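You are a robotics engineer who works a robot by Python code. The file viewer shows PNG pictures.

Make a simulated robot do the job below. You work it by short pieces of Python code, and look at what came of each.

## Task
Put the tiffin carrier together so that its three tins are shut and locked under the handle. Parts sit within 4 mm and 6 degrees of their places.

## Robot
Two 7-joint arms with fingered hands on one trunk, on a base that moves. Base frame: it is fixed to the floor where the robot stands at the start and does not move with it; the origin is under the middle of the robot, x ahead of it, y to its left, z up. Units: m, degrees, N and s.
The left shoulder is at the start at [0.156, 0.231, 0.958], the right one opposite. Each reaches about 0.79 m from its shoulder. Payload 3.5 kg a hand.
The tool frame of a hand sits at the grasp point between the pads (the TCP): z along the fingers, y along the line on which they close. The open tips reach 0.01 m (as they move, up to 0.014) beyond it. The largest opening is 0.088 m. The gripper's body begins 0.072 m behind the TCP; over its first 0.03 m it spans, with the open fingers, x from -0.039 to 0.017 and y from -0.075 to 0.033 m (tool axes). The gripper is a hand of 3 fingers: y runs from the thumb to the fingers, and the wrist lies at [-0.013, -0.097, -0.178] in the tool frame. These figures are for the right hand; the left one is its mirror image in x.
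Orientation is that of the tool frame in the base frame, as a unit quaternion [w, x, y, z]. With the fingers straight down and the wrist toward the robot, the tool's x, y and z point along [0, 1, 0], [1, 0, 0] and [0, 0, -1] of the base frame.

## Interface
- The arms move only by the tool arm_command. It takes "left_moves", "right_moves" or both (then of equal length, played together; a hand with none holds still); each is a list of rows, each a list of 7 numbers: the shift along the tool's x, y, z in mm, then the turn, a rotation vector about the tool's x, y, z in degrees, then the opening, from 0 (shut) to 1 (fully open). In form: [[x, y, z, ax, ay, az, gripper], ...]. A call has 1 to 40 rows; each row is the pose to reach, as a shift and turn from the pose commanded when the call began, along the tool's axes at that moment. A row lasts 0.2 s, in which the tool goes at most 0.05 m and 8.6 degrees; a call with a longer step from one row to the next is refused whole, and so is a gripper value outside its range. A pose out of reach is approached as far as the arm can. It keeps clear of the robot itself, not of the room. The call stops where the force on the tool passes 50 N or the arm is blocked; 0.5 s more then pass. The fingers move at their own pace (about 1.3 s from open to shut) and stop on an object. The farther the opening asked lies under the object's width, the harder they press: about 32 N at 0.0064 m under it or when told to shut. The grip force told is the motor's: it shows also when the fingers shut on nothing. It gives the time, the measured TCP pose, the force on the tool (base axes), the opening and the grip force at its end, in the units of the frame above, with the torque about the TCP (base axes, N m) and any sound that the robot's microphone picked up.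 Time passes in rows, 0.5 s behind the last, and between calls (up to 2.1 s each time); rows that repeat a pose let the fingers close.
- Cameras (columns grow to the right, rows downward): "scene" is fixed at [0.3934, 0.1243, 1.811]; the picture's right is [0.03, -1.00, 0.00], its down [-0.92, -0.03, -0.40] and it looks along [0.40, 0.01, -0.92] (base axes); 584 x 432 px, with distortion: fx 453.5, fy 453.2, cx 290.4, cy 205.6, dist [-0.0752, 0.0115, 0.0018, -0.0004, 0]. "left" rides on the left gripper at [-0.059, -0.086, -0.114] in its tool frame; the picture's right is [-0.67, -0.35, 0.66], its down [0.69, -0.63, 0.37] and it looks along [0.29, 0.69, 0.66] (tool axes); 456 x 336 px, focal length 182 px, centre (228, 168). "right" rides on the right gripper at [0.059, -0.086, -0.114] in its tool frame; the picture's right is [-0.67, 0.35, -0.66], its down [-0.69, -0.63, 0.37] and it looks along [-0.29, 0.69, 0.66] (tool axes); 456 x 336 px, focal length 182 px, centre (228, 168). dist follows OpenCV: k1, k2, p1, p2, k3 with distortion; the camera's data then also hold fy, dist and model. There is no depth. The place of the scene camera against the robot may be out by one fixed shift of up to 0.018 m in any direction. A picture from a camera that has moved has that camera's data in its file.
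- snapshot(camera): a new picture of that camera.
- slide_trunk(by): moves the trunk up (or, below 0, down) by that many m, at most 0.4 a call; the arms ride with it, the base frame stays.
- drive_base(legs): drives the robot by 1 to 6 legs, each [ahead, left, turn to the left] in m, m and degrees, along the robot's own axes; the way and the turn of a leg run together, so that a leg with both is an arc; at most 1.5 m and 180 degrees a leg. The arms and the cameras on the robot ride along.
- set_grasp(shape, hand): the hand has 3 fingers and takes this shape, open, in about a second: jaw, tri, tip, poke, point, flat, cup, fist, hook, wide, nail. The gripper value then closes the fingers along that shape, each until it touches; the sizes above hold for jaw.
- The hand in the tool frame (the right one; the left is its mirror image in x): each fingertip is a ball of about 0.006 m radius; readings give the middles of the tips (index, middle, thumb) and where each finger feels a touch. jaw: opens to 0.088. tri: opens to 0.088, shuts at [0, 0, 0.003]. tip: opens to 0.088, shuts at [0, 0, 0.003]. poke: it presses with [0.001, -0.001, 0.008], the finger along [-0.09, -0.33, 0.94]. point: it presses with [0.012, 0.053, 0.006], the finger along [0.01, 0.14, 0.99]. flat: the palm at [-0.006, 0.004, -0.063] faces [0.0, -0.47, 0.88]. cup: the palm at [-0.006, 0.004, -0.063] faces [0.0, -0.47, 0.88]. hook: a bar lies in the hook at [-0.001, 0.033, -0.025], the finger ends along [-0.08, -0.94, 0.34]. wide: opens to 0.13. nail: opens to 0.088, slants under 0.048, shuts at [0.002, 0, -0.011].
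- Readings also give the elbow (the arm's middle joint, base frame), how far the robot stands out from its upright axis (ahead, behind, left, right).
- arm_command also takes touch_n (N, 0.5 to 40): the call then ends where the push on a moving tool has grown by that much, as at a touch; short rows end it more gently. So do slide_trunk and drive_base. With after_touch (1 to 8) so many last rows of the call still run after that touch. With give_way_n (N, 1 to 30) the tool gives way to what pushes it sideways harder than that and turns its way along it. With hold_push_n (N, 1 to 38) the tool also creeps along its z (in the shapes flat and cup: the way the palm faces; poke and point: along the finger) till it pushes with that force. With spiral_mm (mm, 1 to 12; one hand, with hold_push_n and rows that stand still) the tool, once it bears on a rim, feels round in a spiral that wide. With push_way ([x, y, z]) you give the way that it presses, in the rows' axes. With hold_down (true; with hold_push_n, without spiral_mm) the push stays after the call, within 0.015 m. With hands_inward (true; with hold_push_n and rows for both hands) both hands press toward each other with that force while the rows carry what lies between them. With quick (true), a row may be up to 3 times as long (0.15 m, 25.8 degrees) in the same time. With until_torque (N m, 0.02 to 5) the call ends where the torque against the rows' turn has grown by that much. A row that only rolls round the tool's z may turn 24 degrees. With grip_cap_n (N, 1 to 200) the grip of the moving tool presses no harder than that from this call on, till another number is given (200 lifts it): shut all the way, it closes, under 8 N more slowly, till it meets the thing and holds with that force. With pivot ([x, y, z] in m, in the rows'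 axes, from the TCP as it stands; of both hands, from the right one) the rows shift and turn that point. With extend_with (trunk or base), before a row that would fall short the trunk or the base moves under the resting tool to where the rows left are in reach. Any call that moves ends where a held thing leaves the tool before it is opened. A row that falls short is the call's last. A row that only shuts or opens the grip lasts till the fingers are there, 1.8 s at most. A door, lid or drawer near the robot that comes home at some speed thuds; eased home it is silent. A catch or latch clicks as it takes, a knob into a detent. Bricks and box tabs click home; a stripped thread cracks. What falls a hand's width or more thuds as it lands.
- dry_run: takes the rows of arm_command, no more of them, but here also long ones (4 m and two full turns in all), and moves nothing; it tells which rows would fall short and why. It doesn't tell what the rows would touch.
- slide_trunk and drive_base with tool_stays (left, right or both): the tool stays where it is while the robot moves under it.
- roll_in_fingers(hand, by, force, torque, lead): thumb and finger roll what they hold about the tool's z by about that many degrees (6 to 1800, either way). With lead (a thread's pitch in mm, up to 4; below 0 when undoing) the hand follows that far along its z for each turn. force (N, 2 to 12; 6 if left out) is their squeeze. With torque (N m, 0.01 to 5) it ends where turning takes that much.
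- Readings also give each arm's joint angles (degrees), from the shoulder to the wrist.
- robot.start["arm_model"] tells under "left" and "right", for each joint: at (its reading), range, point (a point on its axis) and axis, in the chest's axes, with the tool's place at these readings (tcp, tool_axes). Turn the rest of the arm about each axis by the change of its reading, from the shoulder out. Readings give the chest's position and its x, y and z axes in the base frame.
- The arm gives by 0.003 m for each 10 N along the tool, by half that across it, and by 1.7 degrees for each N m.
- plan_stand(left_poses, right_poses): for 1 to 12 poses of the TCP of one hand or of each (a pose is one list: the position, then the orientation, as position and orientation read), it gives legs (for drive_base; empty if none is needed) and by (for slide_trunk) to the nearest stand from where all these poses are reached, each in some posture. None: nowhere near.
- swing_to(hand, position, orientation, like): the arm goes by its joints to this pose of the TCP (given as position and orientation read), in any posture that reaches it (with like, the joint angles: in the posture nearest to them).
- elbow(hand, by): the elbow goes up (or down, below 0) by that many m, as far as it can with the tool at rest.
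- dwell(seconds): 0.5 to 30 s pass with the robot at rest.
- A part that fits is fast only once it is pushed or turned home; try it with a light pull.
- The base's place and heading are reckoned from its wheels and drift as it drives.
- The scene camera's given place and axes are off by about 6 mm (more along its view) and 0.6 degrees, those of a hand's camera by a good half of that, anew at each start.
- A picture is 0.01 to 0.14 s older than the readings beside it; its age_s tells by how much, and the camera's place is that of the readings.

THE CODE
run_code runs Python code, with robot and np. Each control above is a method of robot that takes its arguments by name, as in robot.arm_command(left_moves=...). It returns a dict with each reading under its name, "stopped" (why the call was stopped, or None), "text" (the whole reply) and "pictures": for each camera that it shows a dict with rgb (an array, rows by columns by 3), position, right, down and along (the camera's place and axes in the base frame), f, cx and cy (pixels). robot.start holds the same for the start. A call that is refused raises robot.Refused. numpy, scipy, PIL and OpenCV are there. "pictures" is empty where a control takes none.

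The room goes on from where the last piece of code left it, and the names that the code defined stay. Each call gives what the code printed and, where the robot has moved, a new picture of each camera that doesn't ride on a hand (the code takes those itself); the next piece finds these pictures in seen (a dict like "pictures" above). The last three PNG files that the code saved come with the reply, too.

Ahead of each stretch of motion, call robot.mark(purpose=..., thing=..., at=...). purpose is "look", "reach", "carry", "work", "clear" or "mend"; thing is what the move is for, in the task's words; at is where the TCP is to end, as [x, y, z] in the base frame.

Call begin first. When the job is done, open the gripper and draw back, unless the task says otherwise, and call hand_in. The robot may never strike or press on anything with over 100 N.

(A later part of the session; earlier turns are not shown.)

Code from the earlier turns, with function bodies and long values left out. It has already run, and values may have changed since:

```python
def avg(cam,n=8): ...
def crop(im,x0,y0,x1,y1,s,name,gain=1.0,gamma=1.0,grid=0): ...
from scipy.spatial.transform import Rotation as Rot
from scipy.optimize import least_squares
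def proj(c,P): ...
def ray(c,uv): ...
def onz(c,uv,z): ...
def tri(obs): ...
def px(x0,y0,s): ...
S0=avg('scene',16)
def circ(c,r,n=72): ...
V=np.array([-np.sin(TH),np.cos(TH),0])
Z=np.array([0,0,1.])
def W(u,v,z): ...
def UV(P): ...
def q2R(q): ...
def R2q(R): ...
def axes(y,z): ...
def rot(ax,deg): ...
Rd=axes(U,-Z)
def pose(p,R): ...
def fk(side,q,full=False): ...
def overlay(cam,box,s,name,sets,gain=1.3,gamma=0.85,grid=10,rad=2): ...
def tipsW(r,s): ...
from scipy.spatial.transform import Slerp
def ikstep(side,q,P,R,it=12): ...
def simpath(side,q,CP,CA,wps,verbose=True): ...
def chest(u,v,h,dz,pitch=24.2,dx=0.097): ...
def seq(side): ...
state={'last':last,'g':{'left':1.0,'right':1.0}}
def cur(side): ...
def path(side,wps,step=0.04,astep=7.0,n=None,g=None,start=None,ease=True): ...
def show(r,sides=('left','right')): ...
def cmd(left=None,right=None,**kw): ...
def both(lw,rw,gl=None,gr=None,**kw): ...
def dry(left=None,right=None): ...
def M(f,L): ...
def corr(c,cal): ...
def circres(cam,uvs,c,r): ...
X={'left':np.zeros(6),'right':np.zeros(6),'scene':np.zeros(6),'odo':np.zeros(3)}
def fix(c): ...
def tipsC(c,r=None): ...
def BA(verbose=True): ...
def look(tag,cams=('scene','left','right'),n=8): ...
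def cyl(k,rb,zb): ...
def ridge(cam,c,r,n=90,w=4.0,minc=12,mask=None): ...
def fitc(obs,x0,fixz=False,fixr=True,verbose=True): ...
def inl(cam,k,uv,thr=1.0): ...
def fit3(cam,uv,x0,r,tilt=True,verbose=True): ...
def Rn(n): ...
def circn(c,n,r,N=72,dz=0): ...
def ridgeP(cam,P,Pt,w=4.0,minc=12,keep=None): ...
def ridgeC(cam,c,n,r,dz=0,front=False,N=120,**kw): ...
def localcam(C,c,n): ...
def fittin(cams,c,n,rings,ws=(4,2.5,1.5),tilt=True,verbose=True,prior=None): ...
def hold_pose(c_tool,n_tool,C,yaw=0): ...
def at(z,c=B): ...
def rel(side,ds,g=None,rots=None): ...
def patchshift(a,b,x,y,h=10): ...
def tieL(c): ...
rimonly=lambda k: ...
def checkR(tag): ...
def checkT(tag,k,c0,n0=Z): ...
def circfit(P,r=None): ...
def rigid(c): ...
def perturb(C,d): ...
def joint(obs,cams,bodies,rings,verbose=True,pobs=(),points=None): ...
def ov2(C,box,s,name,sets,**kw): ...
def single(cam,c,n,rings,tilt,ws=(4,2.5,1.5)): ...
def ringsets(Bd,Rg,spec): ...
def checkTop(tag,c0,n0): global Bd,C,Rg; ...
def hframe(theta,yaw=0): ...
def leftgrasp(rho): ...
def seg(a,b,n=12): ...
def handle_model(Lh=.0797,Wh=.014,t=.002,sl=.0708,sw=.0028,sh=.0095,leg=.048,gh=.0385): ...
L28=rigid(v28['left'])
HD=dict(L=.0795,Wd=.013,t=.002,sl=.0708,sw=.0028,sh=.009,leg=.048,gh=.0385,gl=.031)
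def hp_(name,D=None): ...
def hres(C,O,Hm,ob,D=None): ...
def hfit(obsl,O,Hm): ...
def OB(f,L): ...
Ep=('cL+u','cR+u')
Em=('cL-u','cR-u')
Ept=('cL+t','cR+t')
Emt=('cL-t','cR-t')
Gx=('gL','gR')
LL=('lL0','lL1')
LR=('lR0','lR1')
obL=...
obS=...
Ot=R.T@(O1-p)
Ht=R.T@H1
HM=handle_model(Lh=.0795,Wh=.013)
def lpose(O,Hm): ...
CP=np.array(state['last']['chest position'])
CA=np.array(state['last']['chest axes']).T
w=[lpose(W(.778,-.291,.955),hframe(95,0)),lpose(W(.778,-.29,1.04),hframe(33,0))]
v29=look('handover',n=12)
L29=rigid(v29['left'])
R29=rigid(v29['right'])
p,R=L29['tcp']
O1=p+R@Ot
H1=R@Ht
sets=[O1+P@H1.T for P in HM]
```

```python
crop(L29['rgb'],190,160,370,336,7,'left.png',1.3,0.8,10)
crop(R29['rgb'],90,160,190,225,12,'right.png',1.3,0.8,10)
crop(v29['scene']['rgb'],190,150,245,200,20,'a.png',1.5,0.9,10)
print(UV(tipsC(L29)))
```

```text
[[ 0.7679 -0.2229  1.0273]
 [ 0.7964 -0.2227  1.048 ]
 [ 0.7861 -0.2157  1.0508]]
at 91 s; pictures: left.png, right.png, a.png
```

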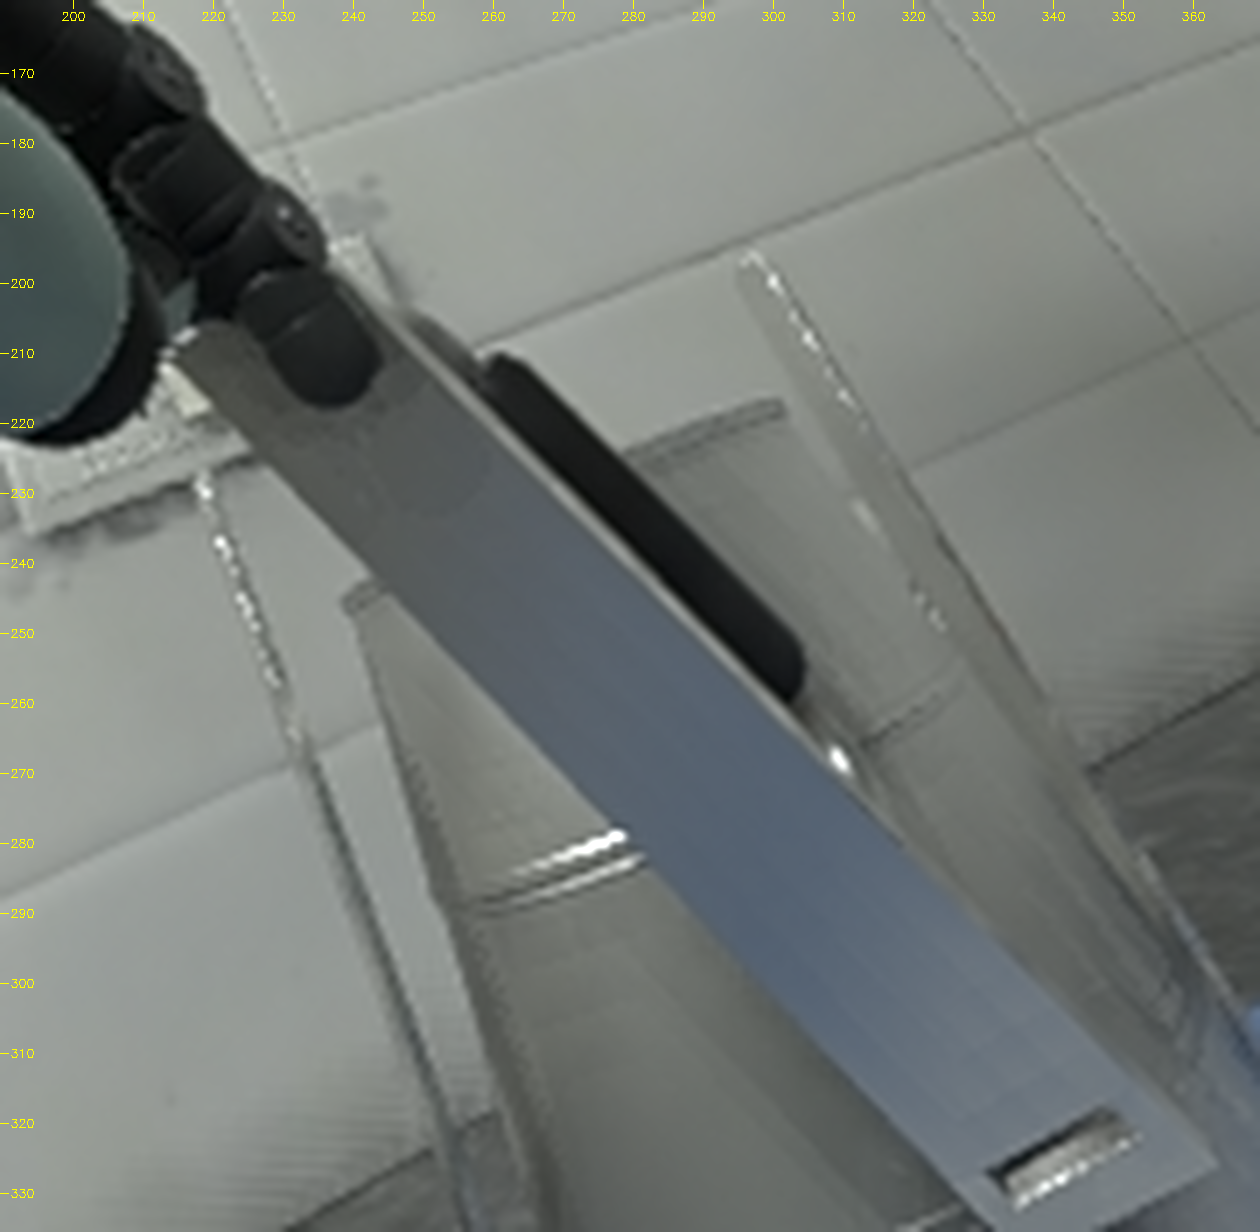

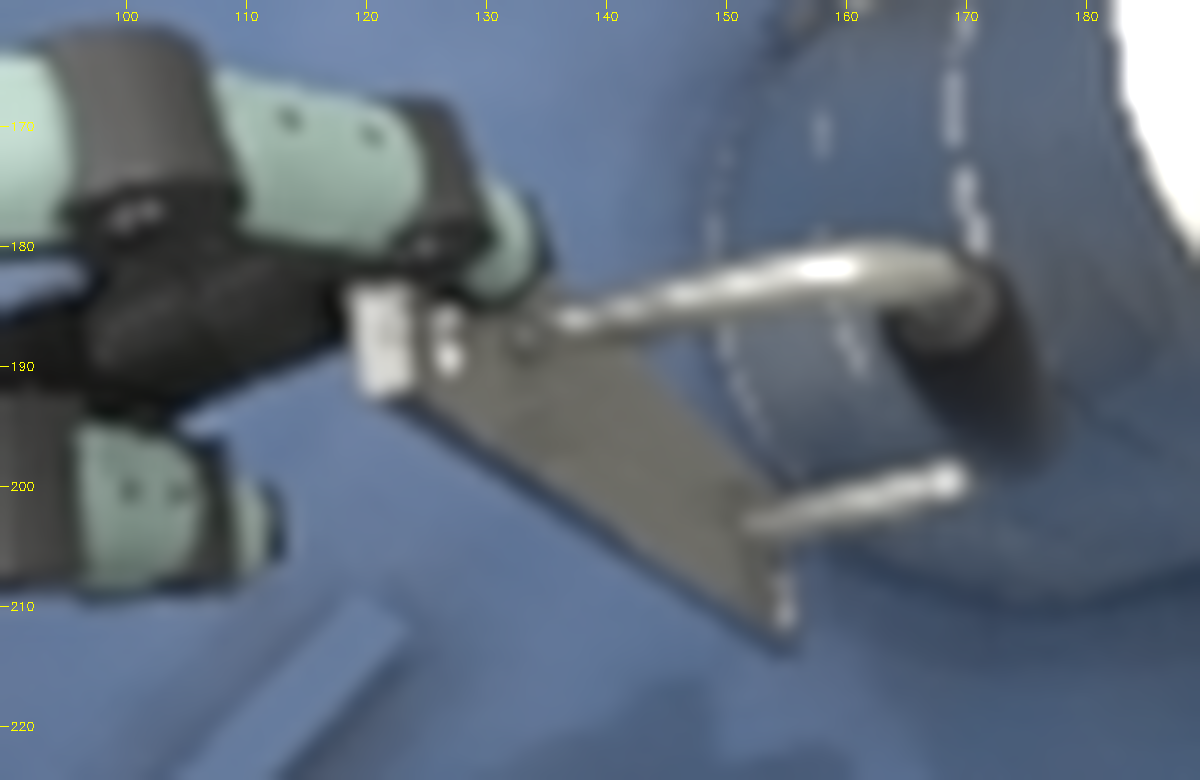

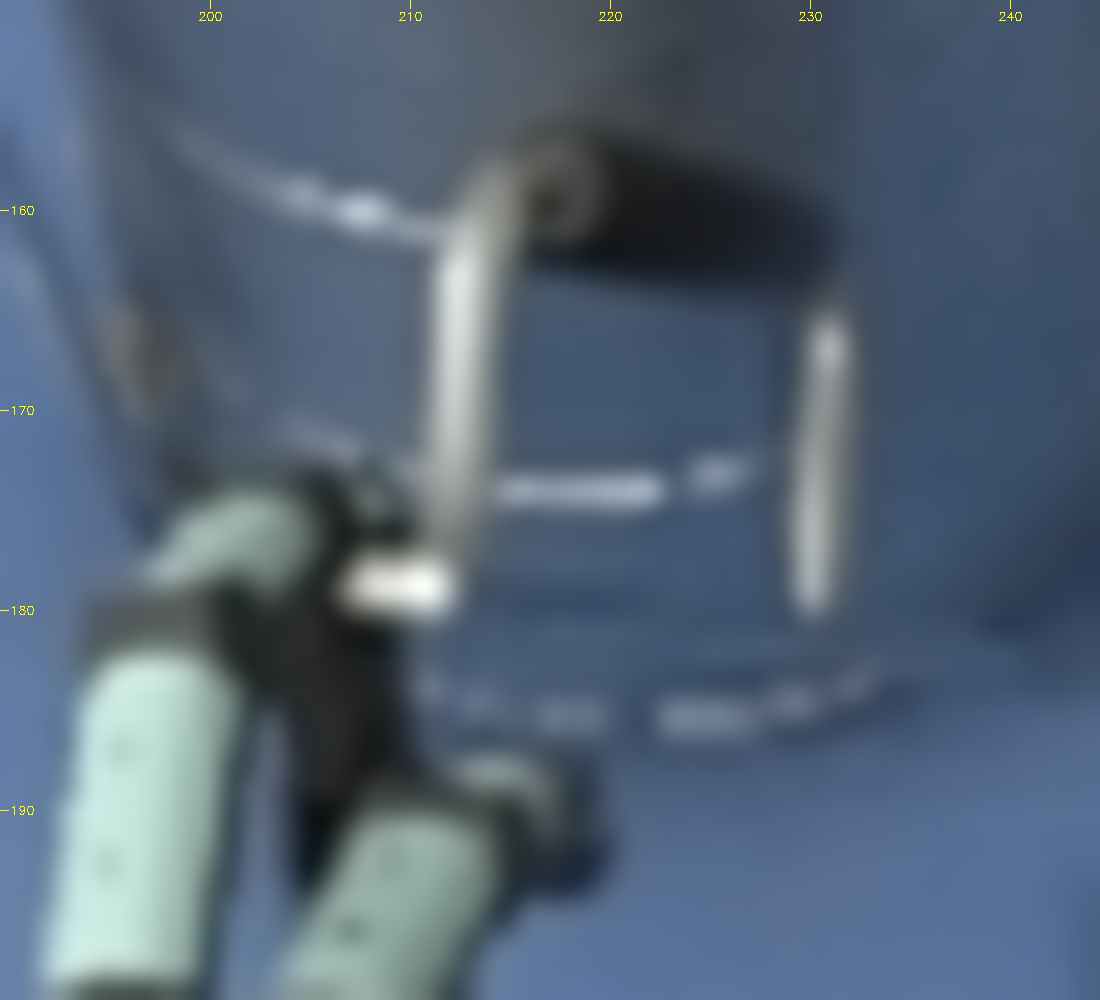

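```python
obL=OB(px(190,160,7),[('cR+u',(1217,1165)),('cL-u',(170,352)),(Em,(300,497)),(Em,(500,705)),(Em,(700,925)),(Em,(950,1190)),(Ep,(440,375)),(Ep,(620,555)),(Ep,(800,737)),(Ep,(1000,942)),('sRi-u',(983,1173)),('sRi+u',(1112,1106)),('sRo-u',(1017,1212)),('sRo+u',(1146,1141))])
obR=OB(px(90,160,12),[('cL+t',(413,390)),('cL+u',(362,398)),('cR+t',(795,652)),(Ept,(560,497)),(Emt,(680,400)),(LL,(580,318)),(LL,(760,281)),(LR,(770,520)),(LR,(900,491)),('gL',(942,298))])
obS=OB(px(190,150,20),[('gL',(552,190)),(LL,(460,300)),(LL,(455,500)),(LR,(822,400)),(LR,(812,570)),('cL+m',(455,588))])
a0=np.array([0.1,0.1,1.]);h0=W(.8,-.6,0);a0/=np.linalg.norm(a0);h0-=a0*(h0@a0);h0/=np.linalg.norm(h0)
O2,H2=hfit([(corr(L29,X),obL,.5),(corr(R29,X),obR,1),(corr(S0,X),obS,1)],W(.785,-.24,.975),np.stack([a0,np.cross(h0,a0),h0],1))
print('tips in handle frame',(tipsC(L29)-O2)@H2)
print('grip centre',UV(O2+H2@[0,0,.0385]),'ends',UV(O2+H2@hp_('gL')),UV(O2+H2@hp_('gR')),'low end',UV(O2+H2@hp_('cR0m')))
sets=[O2+P@H2.T for P in HM]
overlay(corr(L29,X),(190,160,370,336),6,'left.png',sets,1.3,0.8,10,rad=1)
overlay(corr(R29,X),(90,160,190,225),10,'right.png',sets,1.3,0.8,10,rad=1)
```

```text
O [ 0.808  -0.2488  0.9867] a [-0.1911  0.4167  0.8888] h [ 0.7314 -0.5434  0.412 ] res [ 0.1  0.3 -4.5 -3.7 -0.3 -0.4  0.   0.1 -0.1 -0.3 -0.3 -0.3 -0.1  0.3 -0.2 -0.1  0.1  0.2  0.1  0.2 -0.1 -0.1 -0.3  0.3  1.5  0.3  0.7  0.5 -0.9 -0.3 -0.4
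  0.  -1.1  0.1 -0.6 -1.2 -0.3 -0.2 -0.4 -0.7 -0.2 -2.3]
tips in handle frame [[ 0.0545  0.0155 -0.0267]
 [ 0.0676  0.0008  0.0026]
 [ 0.075   0.003  -0.0076]]
grip centre [ 0.8361 -0.2698  1.0026] ends [ 0.8302 -0.2568  1.0301] [ 0.8421 -0.2827  0.975 ] low end [ 0.8232 -0.282   0.9161]
at 91 s; pictures: left.png, right.png
```

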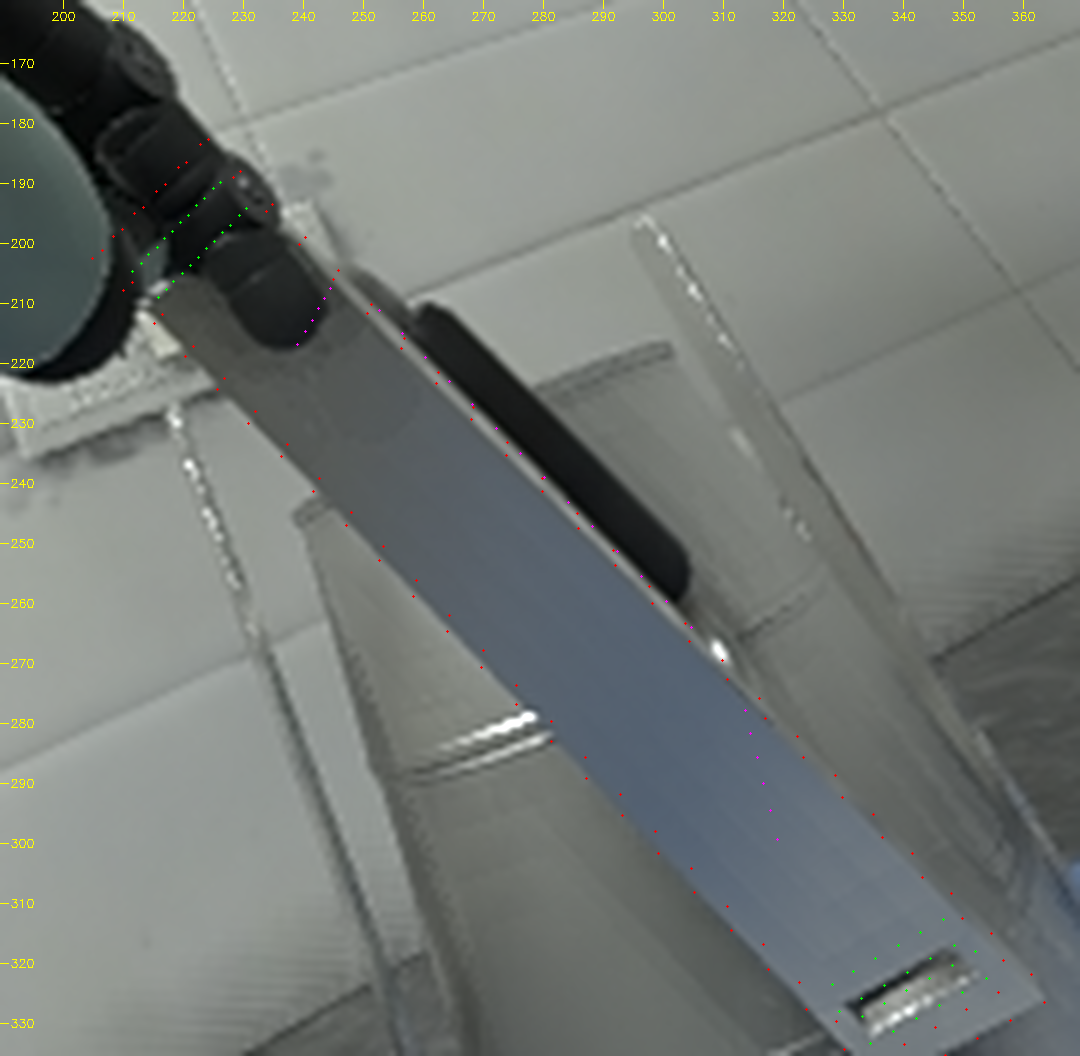

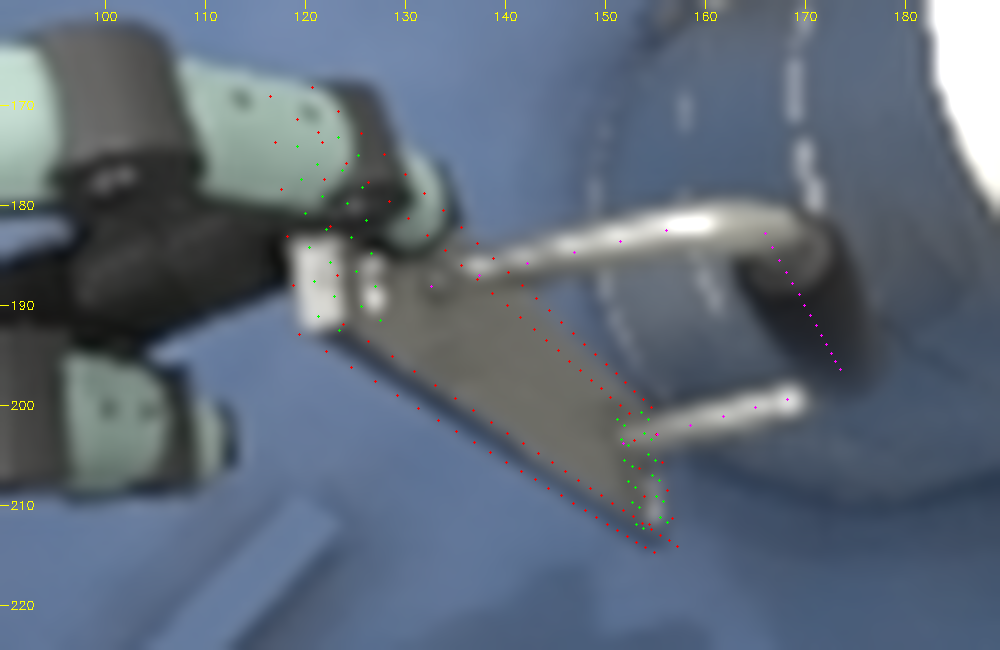

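```python
pL,RL=cur('left');Pp=tipsC(L29)[1:].mean(0)
Ot=RL.T@(O2-pL);Ht=RL.T@H2
def rgrasp(O,Hm,delta=25,depth=0.0):
    a,w_,h=Hm.T;d=np.radians(delta);z=-h*np.cos(d)-w_*np.sin(d);R=np.stack([a,np.cross(z,a),z],1)
    return O+Hm@[0,0,HD['gh']]-R@[-.001,0,depth],R
for yaw in (-20,-30):
    Ry=rot(Z,yaw);Pn=W(.765,-.215,1.05)
    lp_=(Pn+Ry@(pL-Pp),Ry@RL);On=lp_[0]+lp_[1]@Ot;Hn=lp_[1]@Ht
    g=rgrasp(On,Hn);pre=(g[0]-0.05*g[1][:,2],g[1])
    print(yaw,'grip',UV(g[0]),UV(g[1].T),'pre',UV(pre[0]))
    mid=(W(.795,-.335,1.10),Slerp([0,1],Rot.from_matrix([cur('right')[1],g[1]]))(0.55).as_matrix())
    l,r_=both([lp_],[mid,pre,g],gl=0.0,gr=0.5,step=0.025,astep=7)
    dry(l,r_)
    simpath('right',state['last']['right_joint angles'],CP,CA,[('mid',*mid),('pre',*pre),('g',*g),('set',W(.91,-.29,1.09),rot(V,-25)@Rd)])
    simpath('left',state['last']['left_joint angles'],CP,CA,[('l',*lp_)])
```

```text
-20 grip [ 0.7898 -0.2774  1.0041] [[-0.037   0.4569  0.8888]
 [ 0.9953  0.0962 -0.008 ]
 [-0.0892  0.8843 -0.4583]] pre [ 0.7943 -0.3216  1.027 ]
every row is in reach
left fingertips at the last pose, as now bent (base frame): [[0.723, 0.269, 1.027], [0.749, 0.277, 1.048], [0.737, 0.281, 1.05]]
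right fingertips at the last pose, as now bent (base frame): [[0.818, 0.265, 1.005], [0.822, 0.261, 0.993], [0.778, 0.225, 1.001]]
  mid      err 0mm 0.0deg q [ 102   87  -68  121  -97   61 -124] elbow [ 0.55 -0.68  1.21]
  pre      err 0mm 0.0deg q [  75   90  -68  127  -93   12 -107] elbow [ 0.53 -0.71  1.15]
  g        err 0mm 0.0deg q [  67   79  -59  128 -130   22  -80] elbow [ 0.56 -0.7   1.11]
  set      err 0mm 0.0deg q [ 119   59  -90  112 -156   86 -113] elbow [ 0.65 -0.57  1.25]
  l        err 0mm 0.0deg q [ 50  53 -55 130 -59 -29 141] elbow [0.58 0.23 0.97]
-30 grip [ 0.7786 -0.2808  1.0041] [[ 0.0429  0.4564  0.8888]
 [ 0.9969 -0.0781 -0.008 ]
 [ 0.0657  0.8864 -0.4583]] pre [ 0.7753 -0.3251  1.027 ]
every row is in reach
left fingertips at the last pose, as now bent (base frame): [[0.721, 0.273, 1.027], [0.749, 0.276, 1.048], [0.738, 0.282, 1.051]]
right fingertips at the last pose, as now bent (base frame): [[0.814, 0.253, 1.005], [0.818, 0.247, 0.993], [0.769, 0.22, 1.001]]
  mid      err 0mm 0.0deg q [ 104   87  -70  125 -105   62 -114] elbow [ 0.55 -0.68  1.22]
  pre      err 0mm 0.0deg q [  66   93  -59  138 -149   24  -54] elbow [ 0.51 -0.72  1.15]
  g        err 0mm 0.0deg q [  62   79  -55  137 -159   37  -57] elbow [ 0.56 -0.7   1.1 ]
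  set      err 0mm 0.0deg q [ 119   59  -90  112 -156   86 -113] elbow [ 0.65 -0.57  1.25]
  l        err 17mm 3.9deg q [ 52  57 -55 125 -85 -23 172] elbow [0.58 0.25 0.99]
at 91 s; pictures: scene
```

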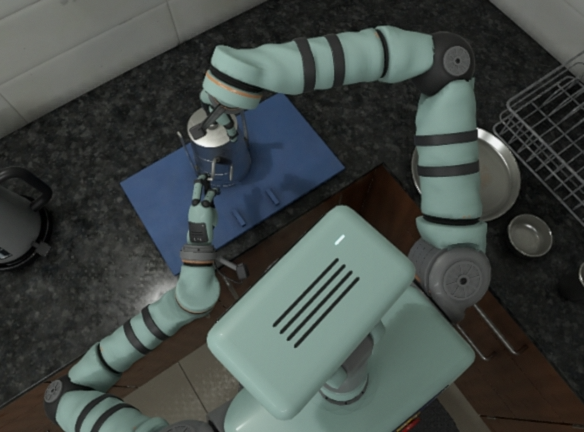

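```python
Ry=rot(Z,-19);Pn=W(.763,-.21,1.045)
lp_=(Pn+Ry@(pL-Pp),Ry@RL);On=lp_[0]+lp_[1]@Ot;Hn=lp_[1]@Ht
g=rgrasp(On,Hn,28);pre=(g[0]-0.05*g[1][:,2],g[1])
mid=(W(.795,-.335,1.095),Slerp([0,1],Rot.from_matrix([cur('right')[1],g[1]]))(0.55).as_matrix())
l,r_=both([lp_],[mid,pre],gl=0.0,gr=0.5,step=0.025,astep=7)
robot.mark(purpose='mend',thing='handle',at=pre[0].tolist())
r=cmd(l,r_)
v30=look('handover2',n=12);L30=rigid(v30['left']);R30=rigid(v30['right'])
p,R=L30['tcp'];O2=p+R@Ot;H2=R@Ht
sets=[O2+P@H2.T for P in HM]
overlay(corr(L30,X),(190,160,370,336),6,'left.png',sets,1.3,0.8,10,rad=1)
overlay(corr(R30,X),(60,100,300,336),5,'right.png',sets,1.3,0.8,10,rad=1)
overlay(corr(v30['scene'],X),(185,145,285,225),11,'a.png',sets,1.3,0.8,10,rad=1)
```

```text
t 94.3 stopped: None
left uvz [ 0.7498 -0.2143  1.0344] y [ 0.268  -0.1452  0.9524] z [ 0.4286 -0.8674 -0.2528] F [ 0.3  0.8 -0.6] T [0.02 0.01 0.  ] gap 0.0001 grip 32.1
    q [51.3, 54.6, -58.3, 131.2, -59.6, -32.8, 143.2] elbow [0.58 0.24 0.98] tips [[-0.0033, -0.0151, -0.0082], [0.0087, 0.012, 0.0048], [0.0084, 0.0127, -0.0077]]
right uvz [ 0.7912 -0.3181  1.021 ] y [0.9974 0.0699 0.0167] z [-0.0545  0.8868 -0.459 ] F [-0.8 -1.   0.5] T [-0.01  0.03  0.02] gap 0.043 grip 0.1
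    q [69.4, 89.3, -62.9, 130.0, -117.6, 13.3, -85.6] elbow [ 0.53 -0.71  1.14] tips [[0.0049, 0.0279, 0.0028], [-0.009, 0.028, 0.0026], [-0.0016, -0.0275, 0.002]]
  >> left_touch: [-, [0.0091, 0.0189, -0.0017], [0.0099, 0.0147, -0.0034]]
  >> left joints allow a turn about the tool's z of: [230.0, -110.0]
  >> right joints allow a turn about the tool's z of: [340.0, -210.0]
at 94 s; pictures: scene, left.png, right.png, a.png
```

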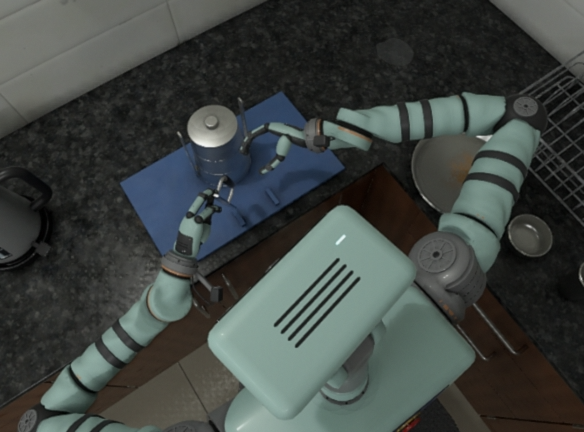

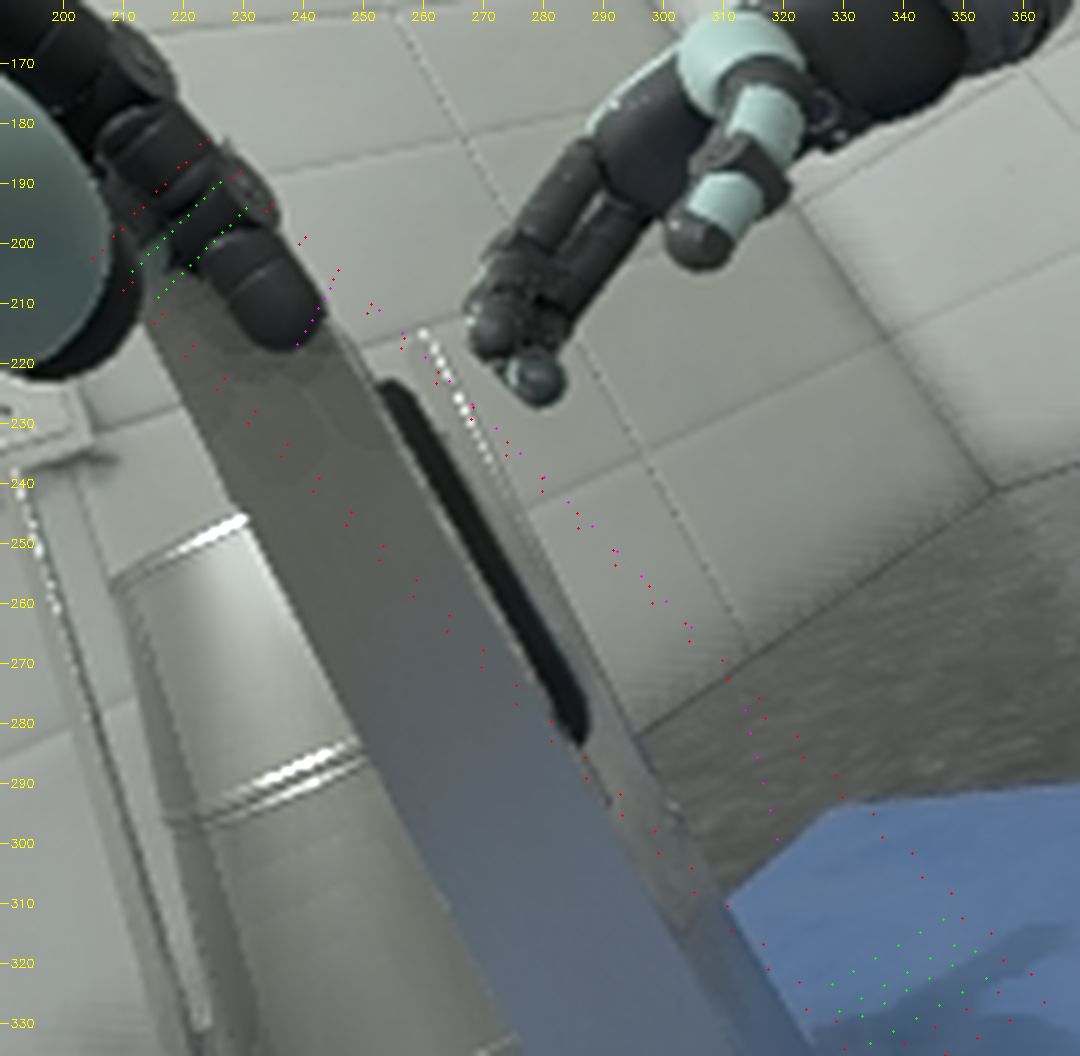

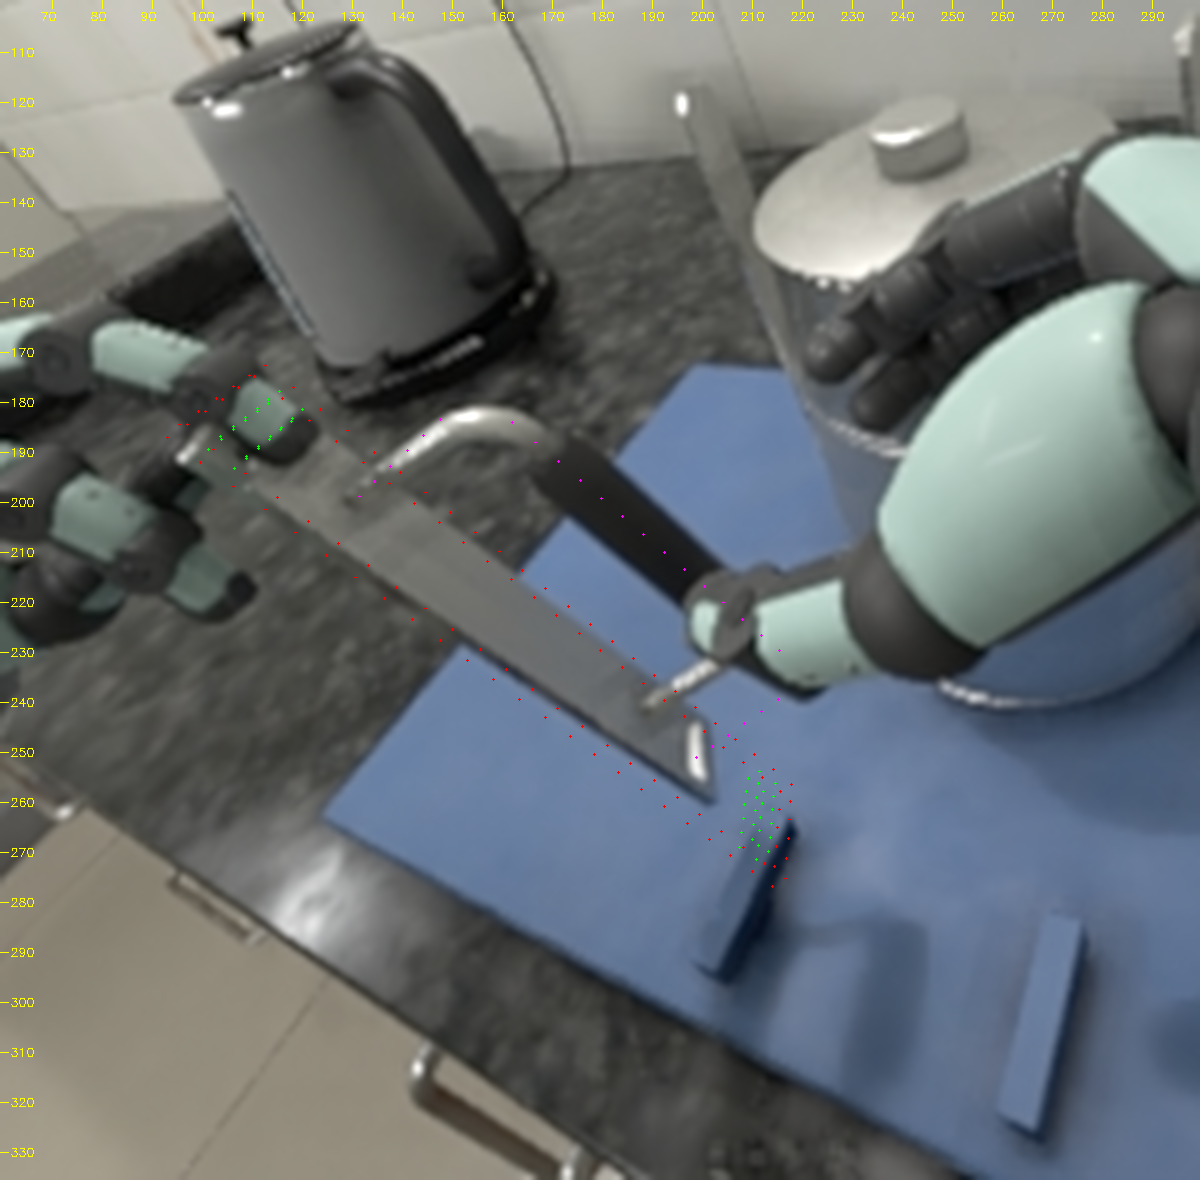

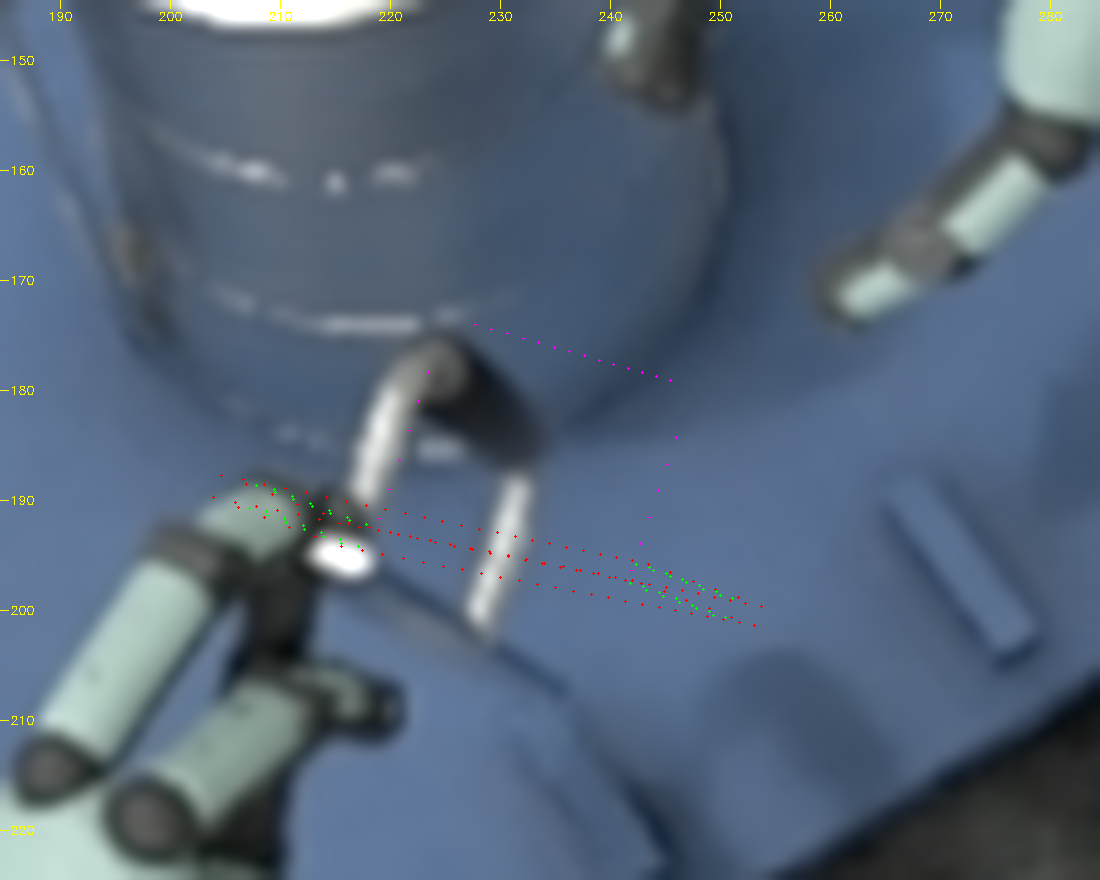

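```python
obL=OB(px(190,160,6),[(Em,(160,362)),(Em,(300,625)),(Em,(420,855)),(Em,(520,1045)),(Ep,(360,372)),(Ep,(480,598)),(Ep,(600,815)),(Ep,(710,1020))])
obR=OB(px(60,100,5),[('cL+m',(181,461)),('cR+t',(714,798)),(Ept,(330,555)),(Ept,(520,675)),(Emt,(450,528)),(Emt,(580,628)),(LL,(372,477)),(LL,(425,438)),(LR,(665,693)),(LR,(700,668)),('gL',(552,453)),(Gx,(620,513)),(Gx,(690,577))])
obR+=[('sRm0m',px(60,100,5)(697,750))]
obS=OB(px(185,145,11),[('gL',(437,365)),('gR',(517,440)),(LL,(388,410)),(LL,(368,490)),(LR,(515,495)),(LR,(482,610)),('cR+m',(568,692))])
O3,H3=hfit([(corr(L30,X),obL,.5),(corr(R30,X),obR,1),(corr(S0,X),obS,1)],O2,H2)
print('tips in handle frame',(tipsC(L30)-O3)@H3)
print('grip centre',UV(O3+H3@[0,0,.0385]),'low end',UV(O3+H3@hp_('cR0m')))
sets=[O3+P@H3.T for P in HM]
overlay(corr(R30,X),(80,160,230,275),8,'right.png',sets,1.3,0.8,10,rad=1)
overlay(corr(L30,X),(190,160,370,336),6,'left.png',sets+[tipsC(R30)],1.3,0.8,10,rad=1)
g=rgrasp(O3,H3,28);print(UV(g[0]),UV(g[1].T))
pR,RR=cur('right');print('in tool',RR.T@(g[0]-pR),np.degrees(Rot.from_matrix(RR.T@g[1]).as_rotvec()))
dry(right=path('right',[g],step=0.02,astep=6))
simpath('right',state['last']['right_joint angles'],CP,CA,[('g',*g)]);
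```

```text
O [ 0.7741 -0.2261  0.9763] a [-0.1649  0.2053  0.9647] h [ 0.609  -0.7482  0.2633] res [ 0.3 -0.2 -0.4 -0.6  0.2  0.4  0.4  0.5 -0.8 -1.4  1.   0.5  1.9  1.  -0.1  0.6 -1.1 -1.4 -0.2 -0.6 -2.1  0.5 -1.4 -0.7 -1.5 -0.2 -0.3 -0.2 -0.9 -0.8 -0.3
  0.1  0.3  0.4 -0.2 -0.9]
tips in handle frame [[ 0.0544  0.0147 -0.0235]
 [ 0.0684  0.0027  0.0031]
 [ 0.0752  0.0003 -0.0071]]
grip centre [ 0.7976 -0.2549  0.9865] low end [ 0.7873 -0.2424  0.8996]
[ 0.7974 -0.2547  0.9874] [[-0.1649  0.2053  0.9647]
 [ 0.9709  0.2058  0.1222]
 [-0.1735  0.9568 -0.2332]]
in tool [-0.0011  0.0101  0.0713] [ 5.339  14.2542 -8.4726]
every row is in reach
right fingertips at the last pose, as now bent (base frame): [[0.807, 0.291, 0.994], [0.811, 0.29, 0.981], [0.772, 0.248, 0.982]]
  g        err 0mm 0.0deg q [  62   71  -64  119 -122   -5  -83] elbow [ 0.58 -0.68  1.06]
at 94 s; pictures: scene, right.png, left.png
```

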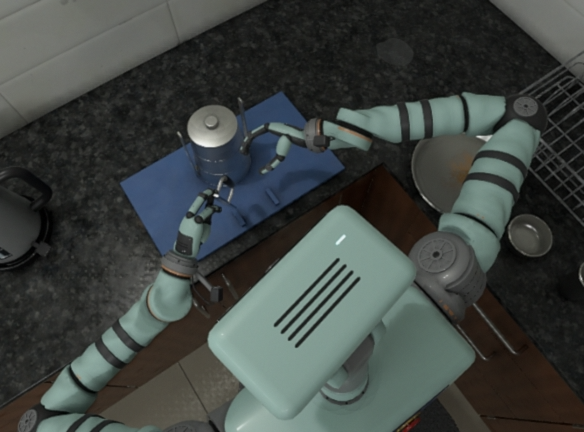

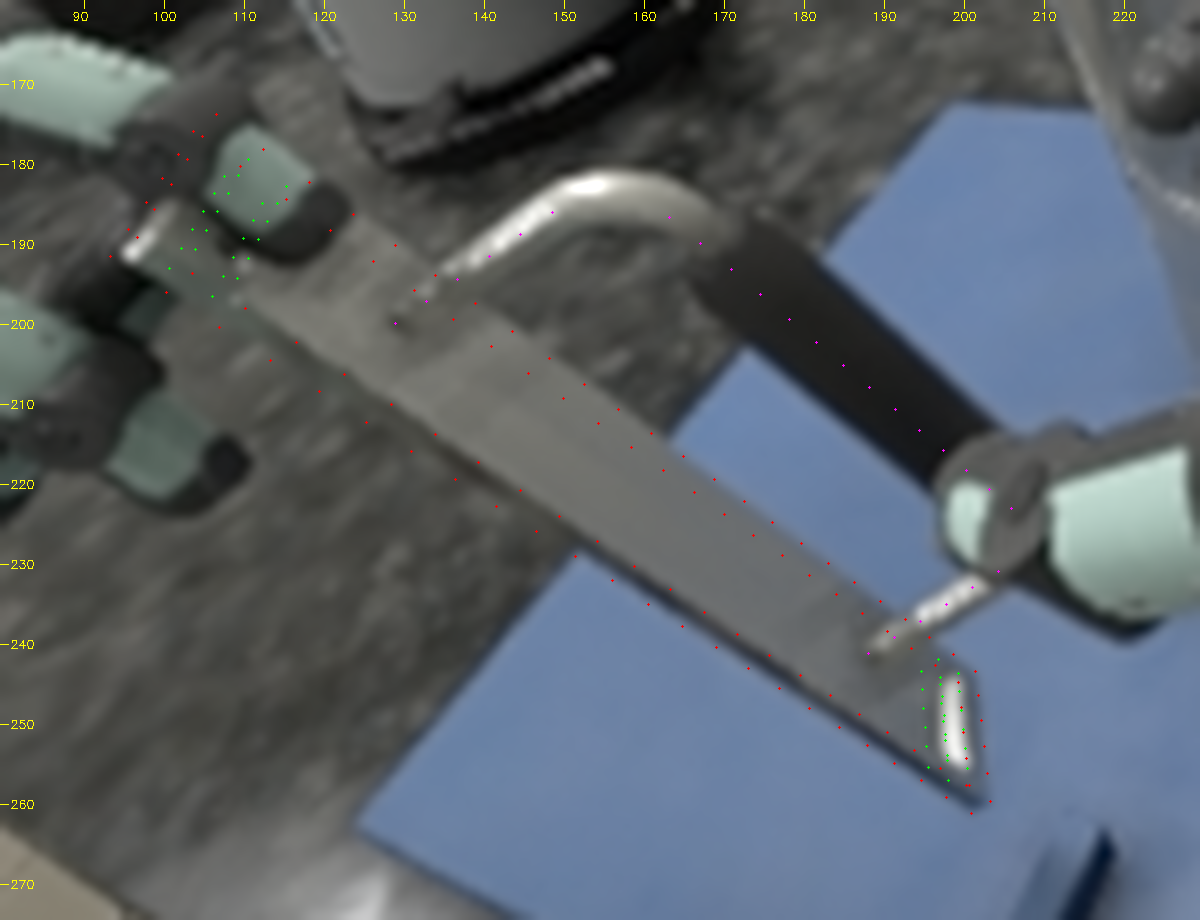

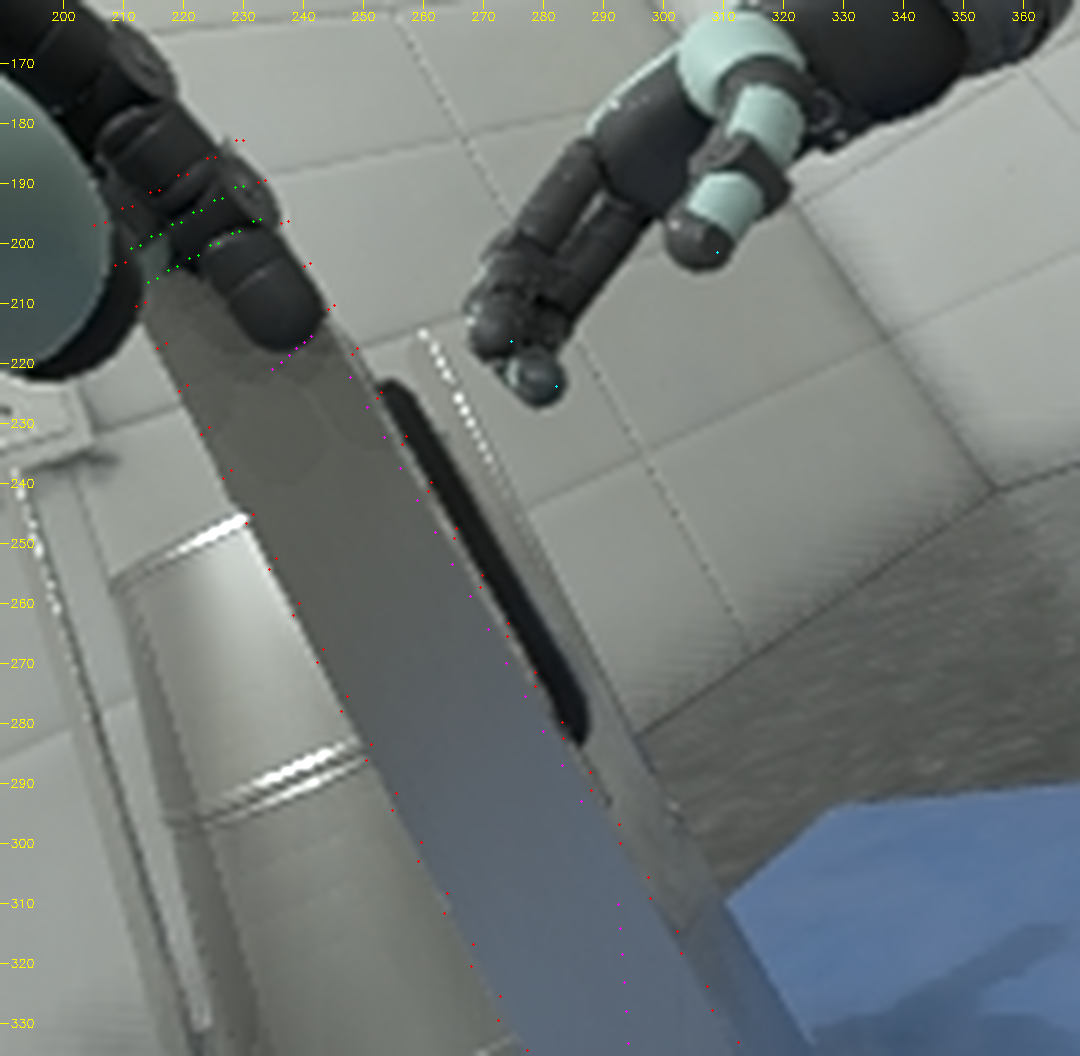

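```python
g=rgrasp(O3,H3,31)
robot.mark(purpose='reach',thing='handle',at=g[0].tolist())
r=cmd(right=path('right',[(g[0]-0.025*g[1][:,2],g[1]),g],step=0.022,astep=7,g=0.45))
v31=look('handover3',n=12);L31=rigid(v31['left']);R31=rigid(v31['right'])
sets=[O3+P@H3.T for P in HM]
overlay(corr(R31,X),(100,110,290,290),7,'right.png',sets+[tipsC(R31)],1.3,0.8,10,rad=1)
overlay(corr(L31,X),(190,160,370,336),6,'left.png',sets+[tipsC(R31)],1.3,0.8,10,rad=1)
overlay(corr(v31['scene'],X),(195,150,275,220),14,'a.png',sets+[tipsC(R31)],1.3,0.8,10,rad=1)
```

```text
t 95.9 stopped: None
right uvz [ 0.7964 -0.2515  0.987 ] y [0.9783 0.1582 0.1335] z [-0.125   0.9655 -0.2283] F [-0.3  0.6  0.6] T [-0.01  0.01  0.  ] gap 0.0402 grip 0.0
    q [50.5, 67.1, -50.4, 121.3, -129.4, 4.7, -85.9] elbow [ 0.57 -0.68  1.03] tips [[0.0054, 0.0265, 0.0037], [-0.009, 0.0253, 0.0038], [0.0002, -0.0264, 0.0011]]
  >> left_touch: [-, [0.0092, 0.0189, -0.002], [0.0101, 0.0152, -0.0045]]
  >> right joints allow a turn about the tool's z of: [360.0, -190.0]
at 96 s; pictures: scene, right.png, left.png, a.png
```

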